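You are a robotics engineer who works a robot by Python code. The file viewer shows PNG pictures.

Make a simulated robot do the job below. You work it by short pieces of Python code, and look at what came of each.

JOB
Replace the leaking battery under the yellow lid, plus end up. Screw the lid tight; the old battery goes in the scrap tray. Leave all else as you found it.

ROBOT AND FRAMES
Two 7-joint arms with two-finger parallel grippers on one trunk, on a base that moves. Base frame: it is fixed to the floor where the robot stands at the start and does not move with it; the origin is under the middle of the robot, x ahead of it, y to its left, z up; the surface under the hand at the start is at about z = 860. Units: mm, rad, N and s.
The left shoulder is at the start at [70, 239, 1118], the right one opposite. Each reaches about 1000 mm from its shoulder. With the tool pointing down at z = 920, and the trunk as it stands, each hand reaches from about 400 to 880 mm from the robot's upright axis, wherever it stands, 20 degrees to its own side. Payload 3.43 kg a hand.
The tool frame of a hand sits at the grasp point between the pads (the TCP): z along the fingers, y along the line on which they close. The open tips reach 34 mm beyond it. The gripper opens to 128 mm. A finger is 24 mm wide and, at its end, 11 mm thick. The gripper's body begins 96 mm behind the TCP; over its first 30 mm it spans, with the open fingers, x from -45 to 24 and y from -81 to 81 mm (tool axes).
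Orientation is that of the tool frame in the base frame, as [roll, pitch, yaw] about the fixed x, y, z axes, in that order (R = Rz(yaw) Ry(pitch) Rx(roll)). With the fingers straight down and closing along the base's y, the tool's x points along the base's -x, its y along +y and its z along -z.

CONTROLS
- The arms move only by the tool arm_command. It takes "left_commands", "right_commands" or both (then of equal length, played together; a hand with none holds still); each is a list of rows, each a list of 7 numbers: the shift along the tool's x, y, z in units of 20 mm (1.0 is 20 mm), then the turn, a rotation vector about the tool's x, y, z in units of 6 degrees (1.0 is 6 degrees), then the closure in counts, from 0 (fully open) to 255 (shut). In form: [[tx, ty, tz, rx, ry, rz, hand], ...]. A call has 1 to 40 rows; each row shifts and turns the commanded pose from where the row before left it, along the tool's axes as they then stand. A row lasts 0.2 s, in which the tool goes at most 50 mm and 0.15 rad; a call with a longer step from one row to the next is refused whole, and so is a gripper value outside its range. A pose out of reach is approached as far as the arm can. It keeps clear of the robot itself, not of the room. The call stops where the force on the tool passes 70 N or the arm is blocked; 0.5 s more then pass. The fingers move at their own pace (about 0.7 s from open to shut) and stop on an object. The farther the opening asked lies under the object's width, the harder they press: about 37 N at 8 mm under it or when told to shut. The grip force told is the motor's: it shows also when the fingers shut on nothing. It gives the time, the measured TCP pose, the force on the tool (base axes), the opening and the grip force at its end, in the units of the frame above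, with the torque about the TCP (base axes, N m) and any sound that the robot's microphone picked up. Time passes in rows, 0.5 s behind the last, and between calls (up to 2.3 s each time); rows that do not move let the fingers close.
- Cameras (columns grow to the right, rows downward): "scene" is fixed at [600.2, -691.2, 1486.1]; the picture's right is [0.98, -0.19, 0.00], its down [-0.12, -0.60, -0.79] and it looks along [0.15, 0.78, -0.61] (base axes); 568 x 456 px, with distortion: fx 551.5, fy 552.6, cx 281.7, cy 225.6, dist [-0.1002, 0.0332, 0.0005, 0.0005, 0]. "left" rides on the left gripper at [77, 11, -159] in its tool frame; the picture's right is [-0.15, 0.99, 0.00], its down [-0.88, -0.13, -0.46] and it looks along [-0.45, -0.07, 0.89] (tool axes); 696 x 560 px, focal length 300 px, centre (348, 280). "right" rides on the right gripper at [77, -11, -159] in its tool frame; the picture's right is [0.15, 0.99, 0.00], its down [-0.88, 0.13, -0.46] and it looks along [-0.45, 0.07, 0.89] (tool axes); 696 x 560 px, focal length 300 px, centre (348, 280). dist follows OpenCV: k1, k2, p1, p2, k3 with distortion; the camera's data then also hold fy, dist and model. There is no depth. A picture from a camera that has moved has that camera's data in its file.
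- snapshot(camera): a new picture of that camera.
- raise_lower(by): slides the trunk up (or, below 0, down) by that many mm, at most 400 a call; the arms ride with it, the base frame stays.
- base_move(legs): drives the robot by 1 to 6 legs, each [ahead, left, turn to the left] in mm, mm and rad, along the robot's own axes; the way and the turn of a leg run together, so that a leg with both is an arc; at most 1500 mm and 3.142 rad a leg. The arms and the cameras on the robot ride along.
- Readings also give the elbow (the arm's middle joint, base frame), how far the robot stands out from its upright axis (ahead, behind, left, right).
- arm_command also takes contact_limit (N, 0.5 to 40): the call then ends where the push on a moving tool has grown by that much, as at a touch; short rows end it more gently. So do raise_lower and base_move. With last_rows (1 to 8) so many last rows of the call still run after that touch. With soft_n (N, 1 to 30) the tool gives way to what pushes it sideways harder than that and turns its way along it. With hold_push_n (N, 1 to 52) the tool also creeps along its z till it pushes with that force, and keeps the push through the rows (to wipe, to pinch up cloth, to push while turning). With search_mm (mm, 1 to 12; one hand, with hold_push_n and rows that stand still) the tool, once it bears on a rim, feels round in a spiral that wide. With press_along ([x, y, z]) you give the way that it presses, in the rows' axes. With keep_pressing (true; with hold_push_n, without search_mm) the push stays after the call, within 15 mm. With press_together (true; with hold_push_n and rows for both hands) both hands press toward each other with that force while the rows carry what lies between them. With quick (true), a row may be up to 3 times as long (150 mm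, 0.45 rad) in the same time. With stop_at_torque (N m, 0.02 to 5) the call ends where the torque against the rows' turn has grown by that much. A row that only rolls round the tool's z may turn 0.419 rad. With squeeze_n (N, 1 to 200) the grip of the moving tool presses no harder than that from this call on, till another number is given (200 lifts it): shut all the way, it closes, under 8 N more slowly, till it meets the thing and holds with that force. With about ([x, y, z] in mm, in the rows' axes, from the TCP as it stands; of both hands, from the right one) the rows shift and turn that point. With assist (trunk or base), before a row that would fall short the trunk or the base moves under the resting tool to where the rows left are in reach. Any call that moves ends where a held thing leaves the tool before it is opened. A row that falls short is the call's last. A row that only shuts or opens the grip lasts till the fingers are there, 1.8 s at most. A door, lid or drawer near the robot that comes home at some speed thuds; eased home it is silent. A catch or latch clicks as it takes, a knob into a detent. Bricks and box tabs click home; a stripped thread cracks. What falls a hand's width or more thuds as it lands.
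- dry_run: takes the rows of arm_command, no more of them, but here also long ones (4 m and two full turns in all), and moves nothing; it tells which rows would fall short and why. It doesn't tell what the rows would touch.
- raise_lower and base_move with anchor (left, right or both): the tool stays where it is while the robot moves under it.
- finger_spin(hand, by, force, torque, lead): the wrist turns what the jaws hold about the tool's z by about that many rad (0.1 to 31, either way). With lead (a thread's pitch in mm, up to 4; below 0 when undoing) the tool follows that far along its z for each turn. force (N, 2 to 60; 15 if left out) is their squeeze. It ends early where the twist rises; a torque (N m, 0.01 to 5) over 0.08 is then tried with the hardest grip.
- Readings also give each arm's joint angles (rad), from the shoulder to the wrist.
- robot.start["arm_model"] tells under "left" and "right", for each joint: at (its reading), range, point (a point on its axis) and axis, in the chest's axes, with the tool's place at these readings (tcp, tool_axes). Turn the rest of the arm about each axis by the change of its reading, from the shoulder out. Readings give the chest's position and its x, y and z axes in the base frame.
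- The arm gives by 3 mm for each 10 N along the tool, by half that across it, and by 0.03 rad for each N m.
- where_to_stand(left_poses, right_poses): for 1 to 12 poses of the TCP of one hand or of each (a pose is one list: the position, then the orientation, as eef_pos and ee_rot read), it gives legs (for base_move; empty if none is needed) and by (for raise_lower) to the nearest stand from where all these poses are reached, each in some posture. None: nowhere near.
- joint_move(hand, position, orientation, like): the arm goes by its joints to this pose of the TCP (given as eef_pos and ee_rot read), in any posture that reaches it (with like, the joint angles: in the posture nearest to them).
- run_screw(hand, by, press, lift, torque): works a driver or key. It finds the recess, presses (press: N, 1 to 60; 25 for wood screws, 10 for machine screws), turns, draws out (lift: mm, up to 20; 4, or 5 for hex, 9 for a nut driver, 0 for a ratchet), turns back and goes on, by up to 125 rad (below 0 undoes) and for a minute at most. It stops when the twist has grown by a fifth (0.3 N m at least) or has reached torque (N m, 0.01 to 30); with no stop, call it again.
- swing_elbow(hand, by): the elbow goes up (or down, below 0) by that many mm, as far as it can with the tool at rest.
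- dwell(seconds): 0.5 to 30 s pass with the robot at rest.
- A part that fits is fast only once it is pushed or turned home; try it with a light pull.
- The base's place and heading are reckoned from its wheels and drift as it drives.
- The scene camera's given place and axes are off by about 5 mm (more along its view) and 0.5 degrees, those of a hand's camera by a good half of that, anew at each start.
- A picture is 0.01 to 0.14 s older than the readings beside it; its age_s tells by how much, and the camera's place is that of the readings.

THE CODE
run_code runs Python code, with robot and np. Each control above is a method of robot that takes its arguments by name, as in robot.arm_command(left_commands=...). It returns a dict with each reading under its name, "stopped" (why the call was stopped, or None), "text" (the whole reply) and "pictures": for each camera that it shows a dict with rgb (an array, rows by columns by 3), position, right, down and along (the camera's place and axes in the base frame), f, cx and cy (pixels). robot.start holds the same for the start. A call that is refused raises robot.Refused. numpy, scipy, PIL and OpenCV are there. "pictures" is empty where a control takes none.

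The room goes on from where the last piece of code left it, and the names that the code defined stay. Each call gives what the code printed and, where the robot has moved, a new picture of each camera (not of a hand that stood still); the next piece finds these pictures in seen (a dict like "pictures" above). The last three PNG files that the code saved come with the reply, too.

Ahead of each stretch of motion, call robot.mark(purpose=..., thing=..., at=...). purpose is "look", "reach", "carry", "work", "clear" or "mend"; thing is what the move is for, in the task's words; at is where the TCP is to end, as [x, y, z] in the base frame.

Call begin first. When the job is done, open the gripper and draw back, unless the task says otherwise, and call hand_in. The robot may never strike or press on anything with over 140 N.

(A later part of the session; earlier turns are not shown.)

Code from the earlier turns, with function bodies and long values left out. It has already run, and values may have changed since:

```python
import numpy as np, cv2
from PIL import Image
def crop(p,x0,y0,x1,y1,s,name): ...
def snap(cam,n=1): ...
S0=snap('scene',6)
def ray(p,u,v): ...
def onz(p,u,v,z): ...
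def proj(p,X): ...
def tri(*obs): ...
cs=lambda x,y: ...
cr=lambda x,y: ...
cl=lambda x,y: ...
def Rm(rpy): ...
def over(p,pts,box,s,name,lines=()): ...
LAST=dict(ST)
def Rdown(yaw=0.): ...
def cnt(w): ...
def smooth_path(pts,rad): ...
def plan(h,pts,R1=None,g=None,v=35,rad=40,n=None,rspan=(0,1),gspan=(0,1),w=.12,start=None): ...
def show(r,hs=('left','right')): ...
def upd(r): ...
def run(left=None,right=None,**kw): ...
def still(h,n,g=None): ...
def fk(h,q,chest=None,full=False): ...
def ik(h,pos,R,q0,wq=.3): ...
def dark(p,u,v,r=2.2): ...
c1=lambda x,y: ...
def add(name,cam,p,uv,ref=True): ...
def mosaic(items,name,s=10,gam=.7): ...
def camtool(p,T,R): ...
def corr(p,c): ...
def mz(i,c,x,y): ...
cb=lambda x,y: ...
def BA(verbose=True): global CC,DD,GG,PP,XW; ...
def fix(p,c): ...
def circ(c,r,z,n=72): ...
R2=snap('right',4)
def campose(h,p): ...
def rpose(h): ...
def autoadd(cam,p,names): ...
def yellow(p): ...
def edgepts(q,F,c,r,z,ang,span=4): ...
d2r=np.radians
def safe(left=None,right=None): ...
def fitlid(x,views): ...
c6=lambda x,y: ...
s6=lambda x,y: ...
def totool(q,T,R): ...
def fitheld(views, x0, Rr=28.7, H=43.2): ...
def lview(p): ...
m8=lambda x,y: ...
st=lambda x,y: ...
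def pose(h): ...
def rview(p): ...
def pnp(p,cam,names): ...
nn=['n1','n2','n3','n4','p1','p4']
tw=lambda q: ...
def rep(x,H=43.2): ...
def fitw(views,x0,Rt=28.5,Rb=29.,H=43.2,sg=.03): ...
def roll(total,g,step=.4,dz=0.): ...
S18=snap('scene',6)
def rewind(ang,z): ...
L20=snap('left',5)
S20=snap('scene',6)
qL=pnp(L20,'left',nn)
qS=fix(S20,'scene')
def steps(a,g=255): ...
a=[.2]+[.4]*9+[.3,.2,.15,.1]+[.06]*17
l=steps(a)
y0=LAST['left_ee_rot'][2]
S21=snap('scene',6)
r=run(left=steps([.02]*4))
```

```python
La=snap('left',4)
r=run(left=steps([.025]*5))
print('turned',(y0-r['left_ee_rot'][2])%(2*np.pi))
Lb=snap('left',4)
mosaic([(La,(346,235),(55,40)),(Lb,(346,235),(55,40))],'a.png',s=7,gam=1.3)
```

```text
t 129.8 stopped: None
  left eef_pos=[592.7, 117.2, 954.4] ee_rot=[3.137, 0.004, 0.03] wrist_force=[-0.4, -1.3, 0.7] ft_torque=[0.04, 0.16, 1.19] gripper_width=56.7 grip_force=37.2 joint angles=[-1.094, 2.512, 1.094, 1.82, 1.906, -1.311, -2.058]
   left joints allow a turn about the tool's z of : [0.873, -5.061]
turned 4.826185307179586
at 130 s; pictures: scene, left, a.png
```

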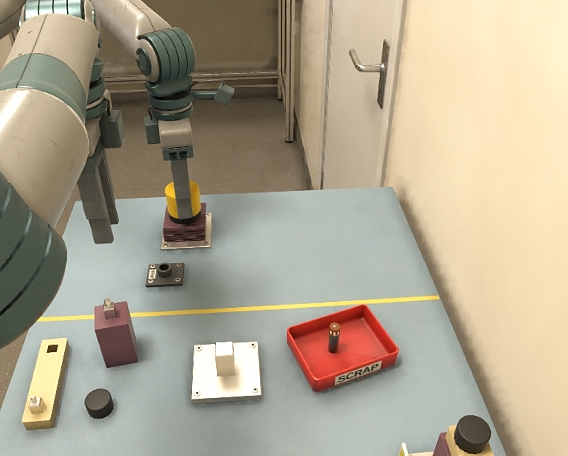

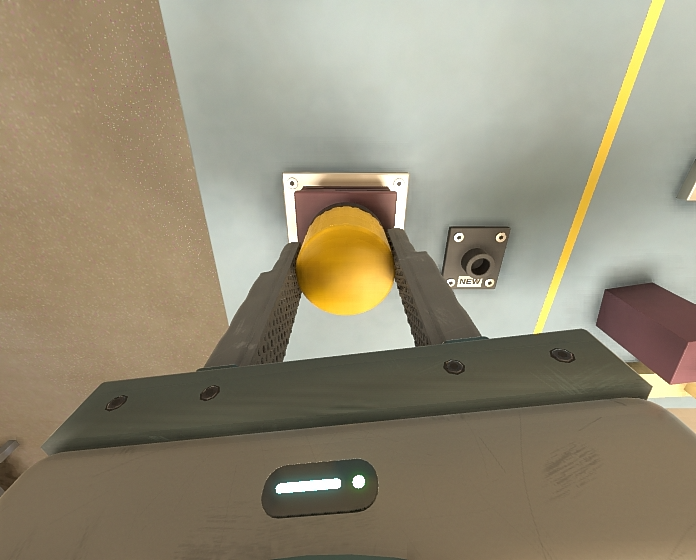

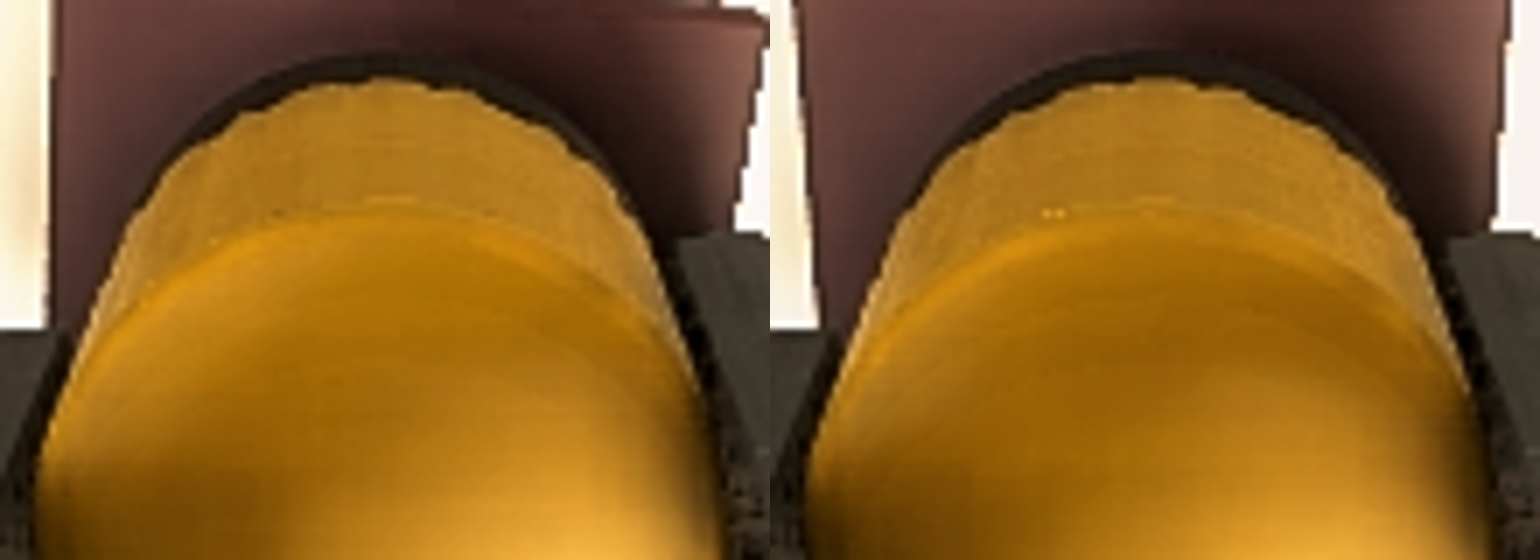

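```python
robot.mark(purpose='clear',thing='yellow lid',at=[520,230,1060])
r=run(left=still('left',1,cnt(90)))
p0,R0_=pose('left')
l=plan('left',[[p0[0],p0[1],1050],[520,230,1060]],None,rad=40,start=(p0,R0_));safe(left=l)
r=run(left=l)
SF=snap('scene',6);RF=snap('right',4)
mosaic([(S0,(184,212),(32,40)),(SF,(184,212),(32,40))],'a.png',s=11,gam=.9)
Image.fromarray(np.vstack([S0['rgb'][170:],SF['rgb'][170:]])).resize((1136,1144),Image.LANCZOS).save('b.png')
Image.fromarray(np.hstack([R2['rgb'][:350],RF['rgb'][:350]])).save('c.png')
for p in(S0,SF):
    q=fix(p,'scene');print(edgepts(q,yellow(p),[593,118],29,911,d2r(np.linspace(225,315,15)),3).mean(0),edgepts(q,yellow(p),[593,118],28.5,954,d2r(np.linspace(40,130,15)),3).mean(0))
```

```text
t 130.3 stopped: None
  left eef_pos=[593.4, 118.9, 953.3] ee_rot=[3.133, -0.003, -0.008] wrist_force=[1.3, 0.0, -0.1] ft_torque=[-0.06, 0.0, 0.01] gripper_width=90.1 grip_force=0.0 joint angles=[-1.094, 2.506, 1.096, 1.826, 1.899, -1.309, -2.091]
   left_mean force : [0.26, -0.47, 0.39]
   right_mean force : [-0.07, 0.08, -0.48]
   left joints allow a turn about the tool's z of : [0.873, -5.061]
t 132.8 stopped: None
  left eef_pos=[520.8, 229.5, 1060.2] ee_rot=[3.132, -0.006, -0.012] wrist_force=[-0.1, 0.4, 0.1] ft_torque=[-0.02, -0.01, 0.01] gripper_width=90.1 grip_force=0.0 joint angles=[-0.862, 2.215, 1.136, 1.958, 2.002, -1.553, -2.215]
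   left joints allow a turn about the tool's z of : [0.873, -5.411]
[184.89140816 217.00541472] [181.85684333 179.85843585]
[184.89449753 216.99635065] [181.86105516 179.90620315]
at 133 s; pictures: scene, left, a.png, b.png, c.png
```

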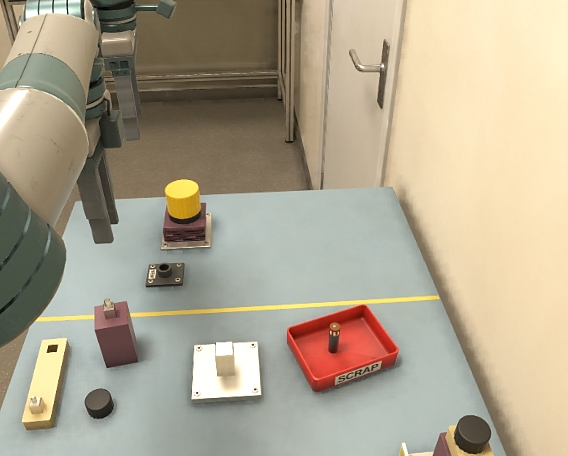

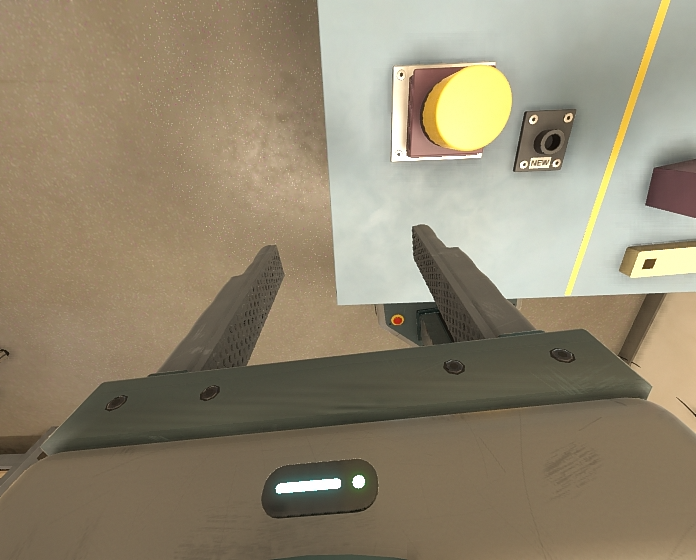

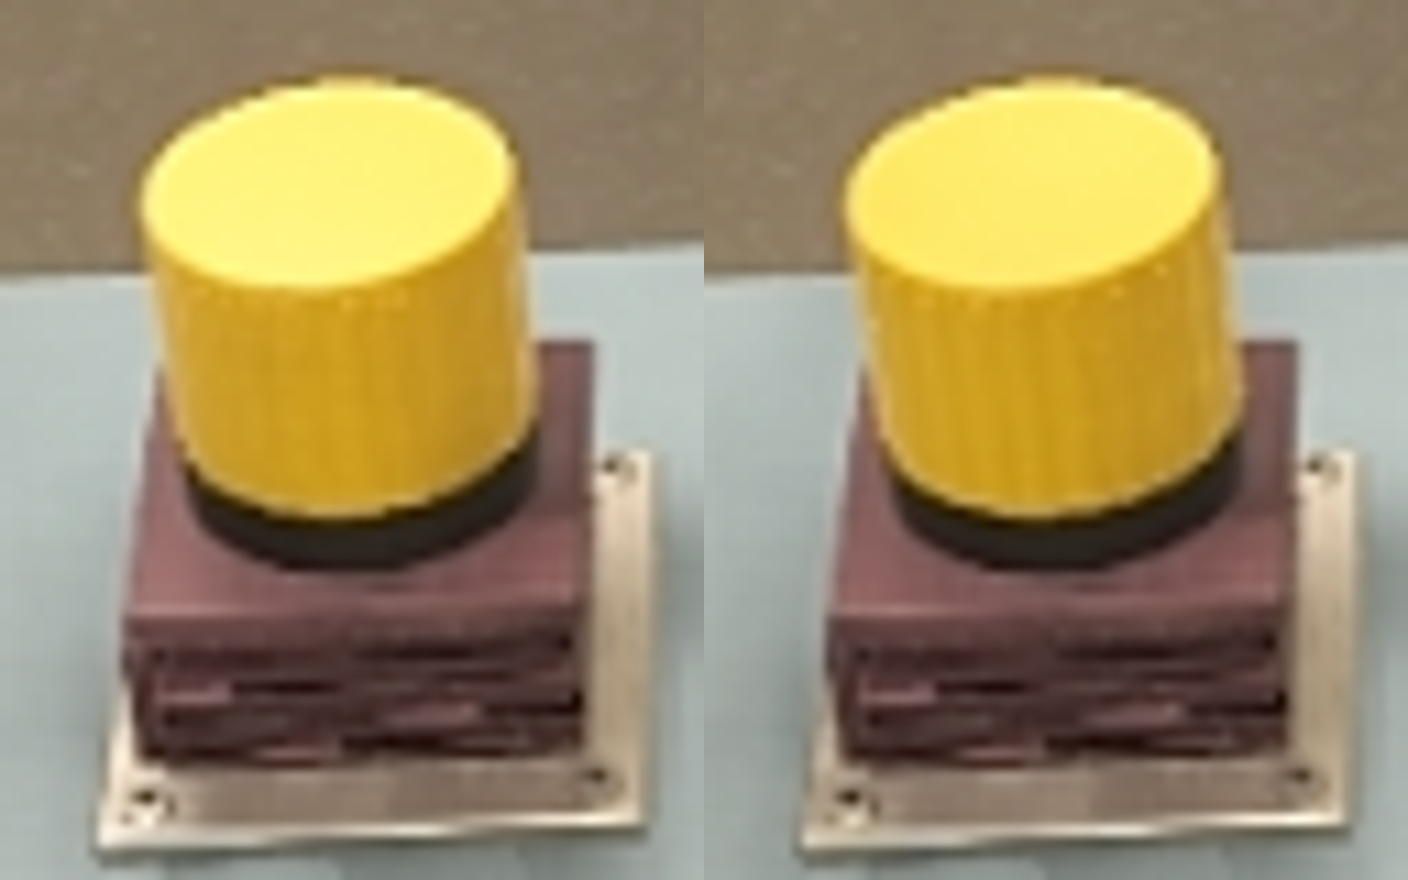

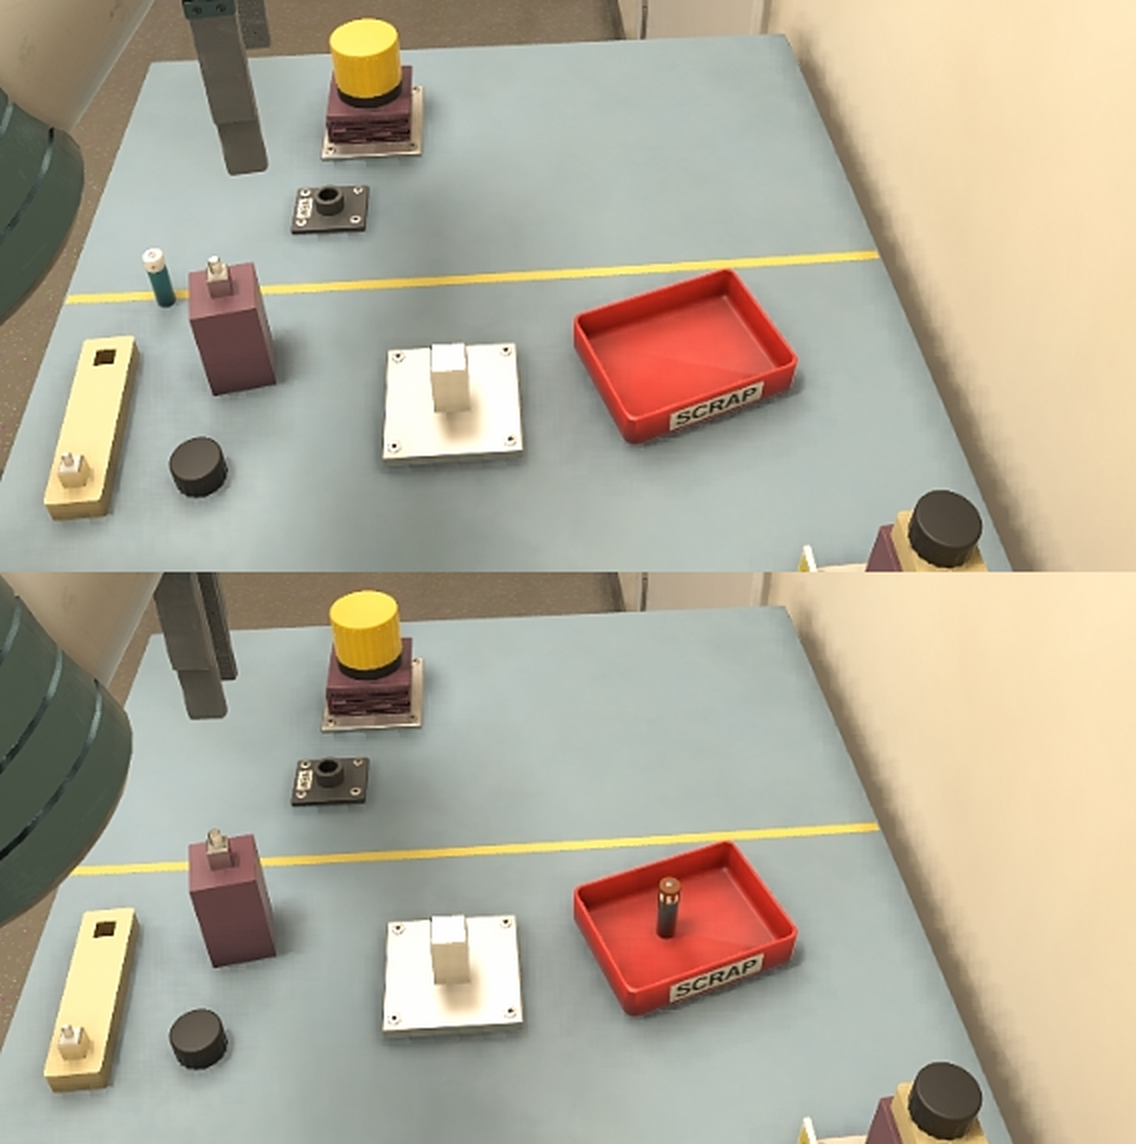

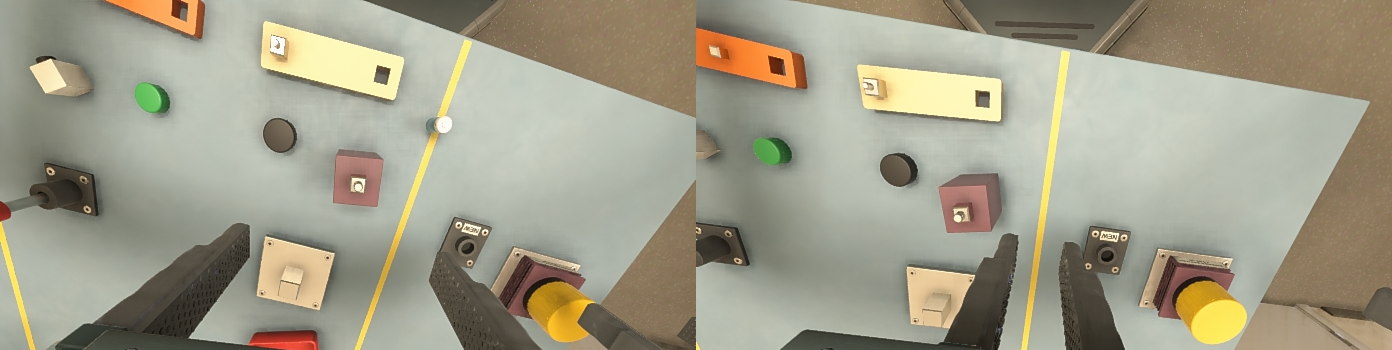

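Request:
hand_in()

```text
Handed in.
```

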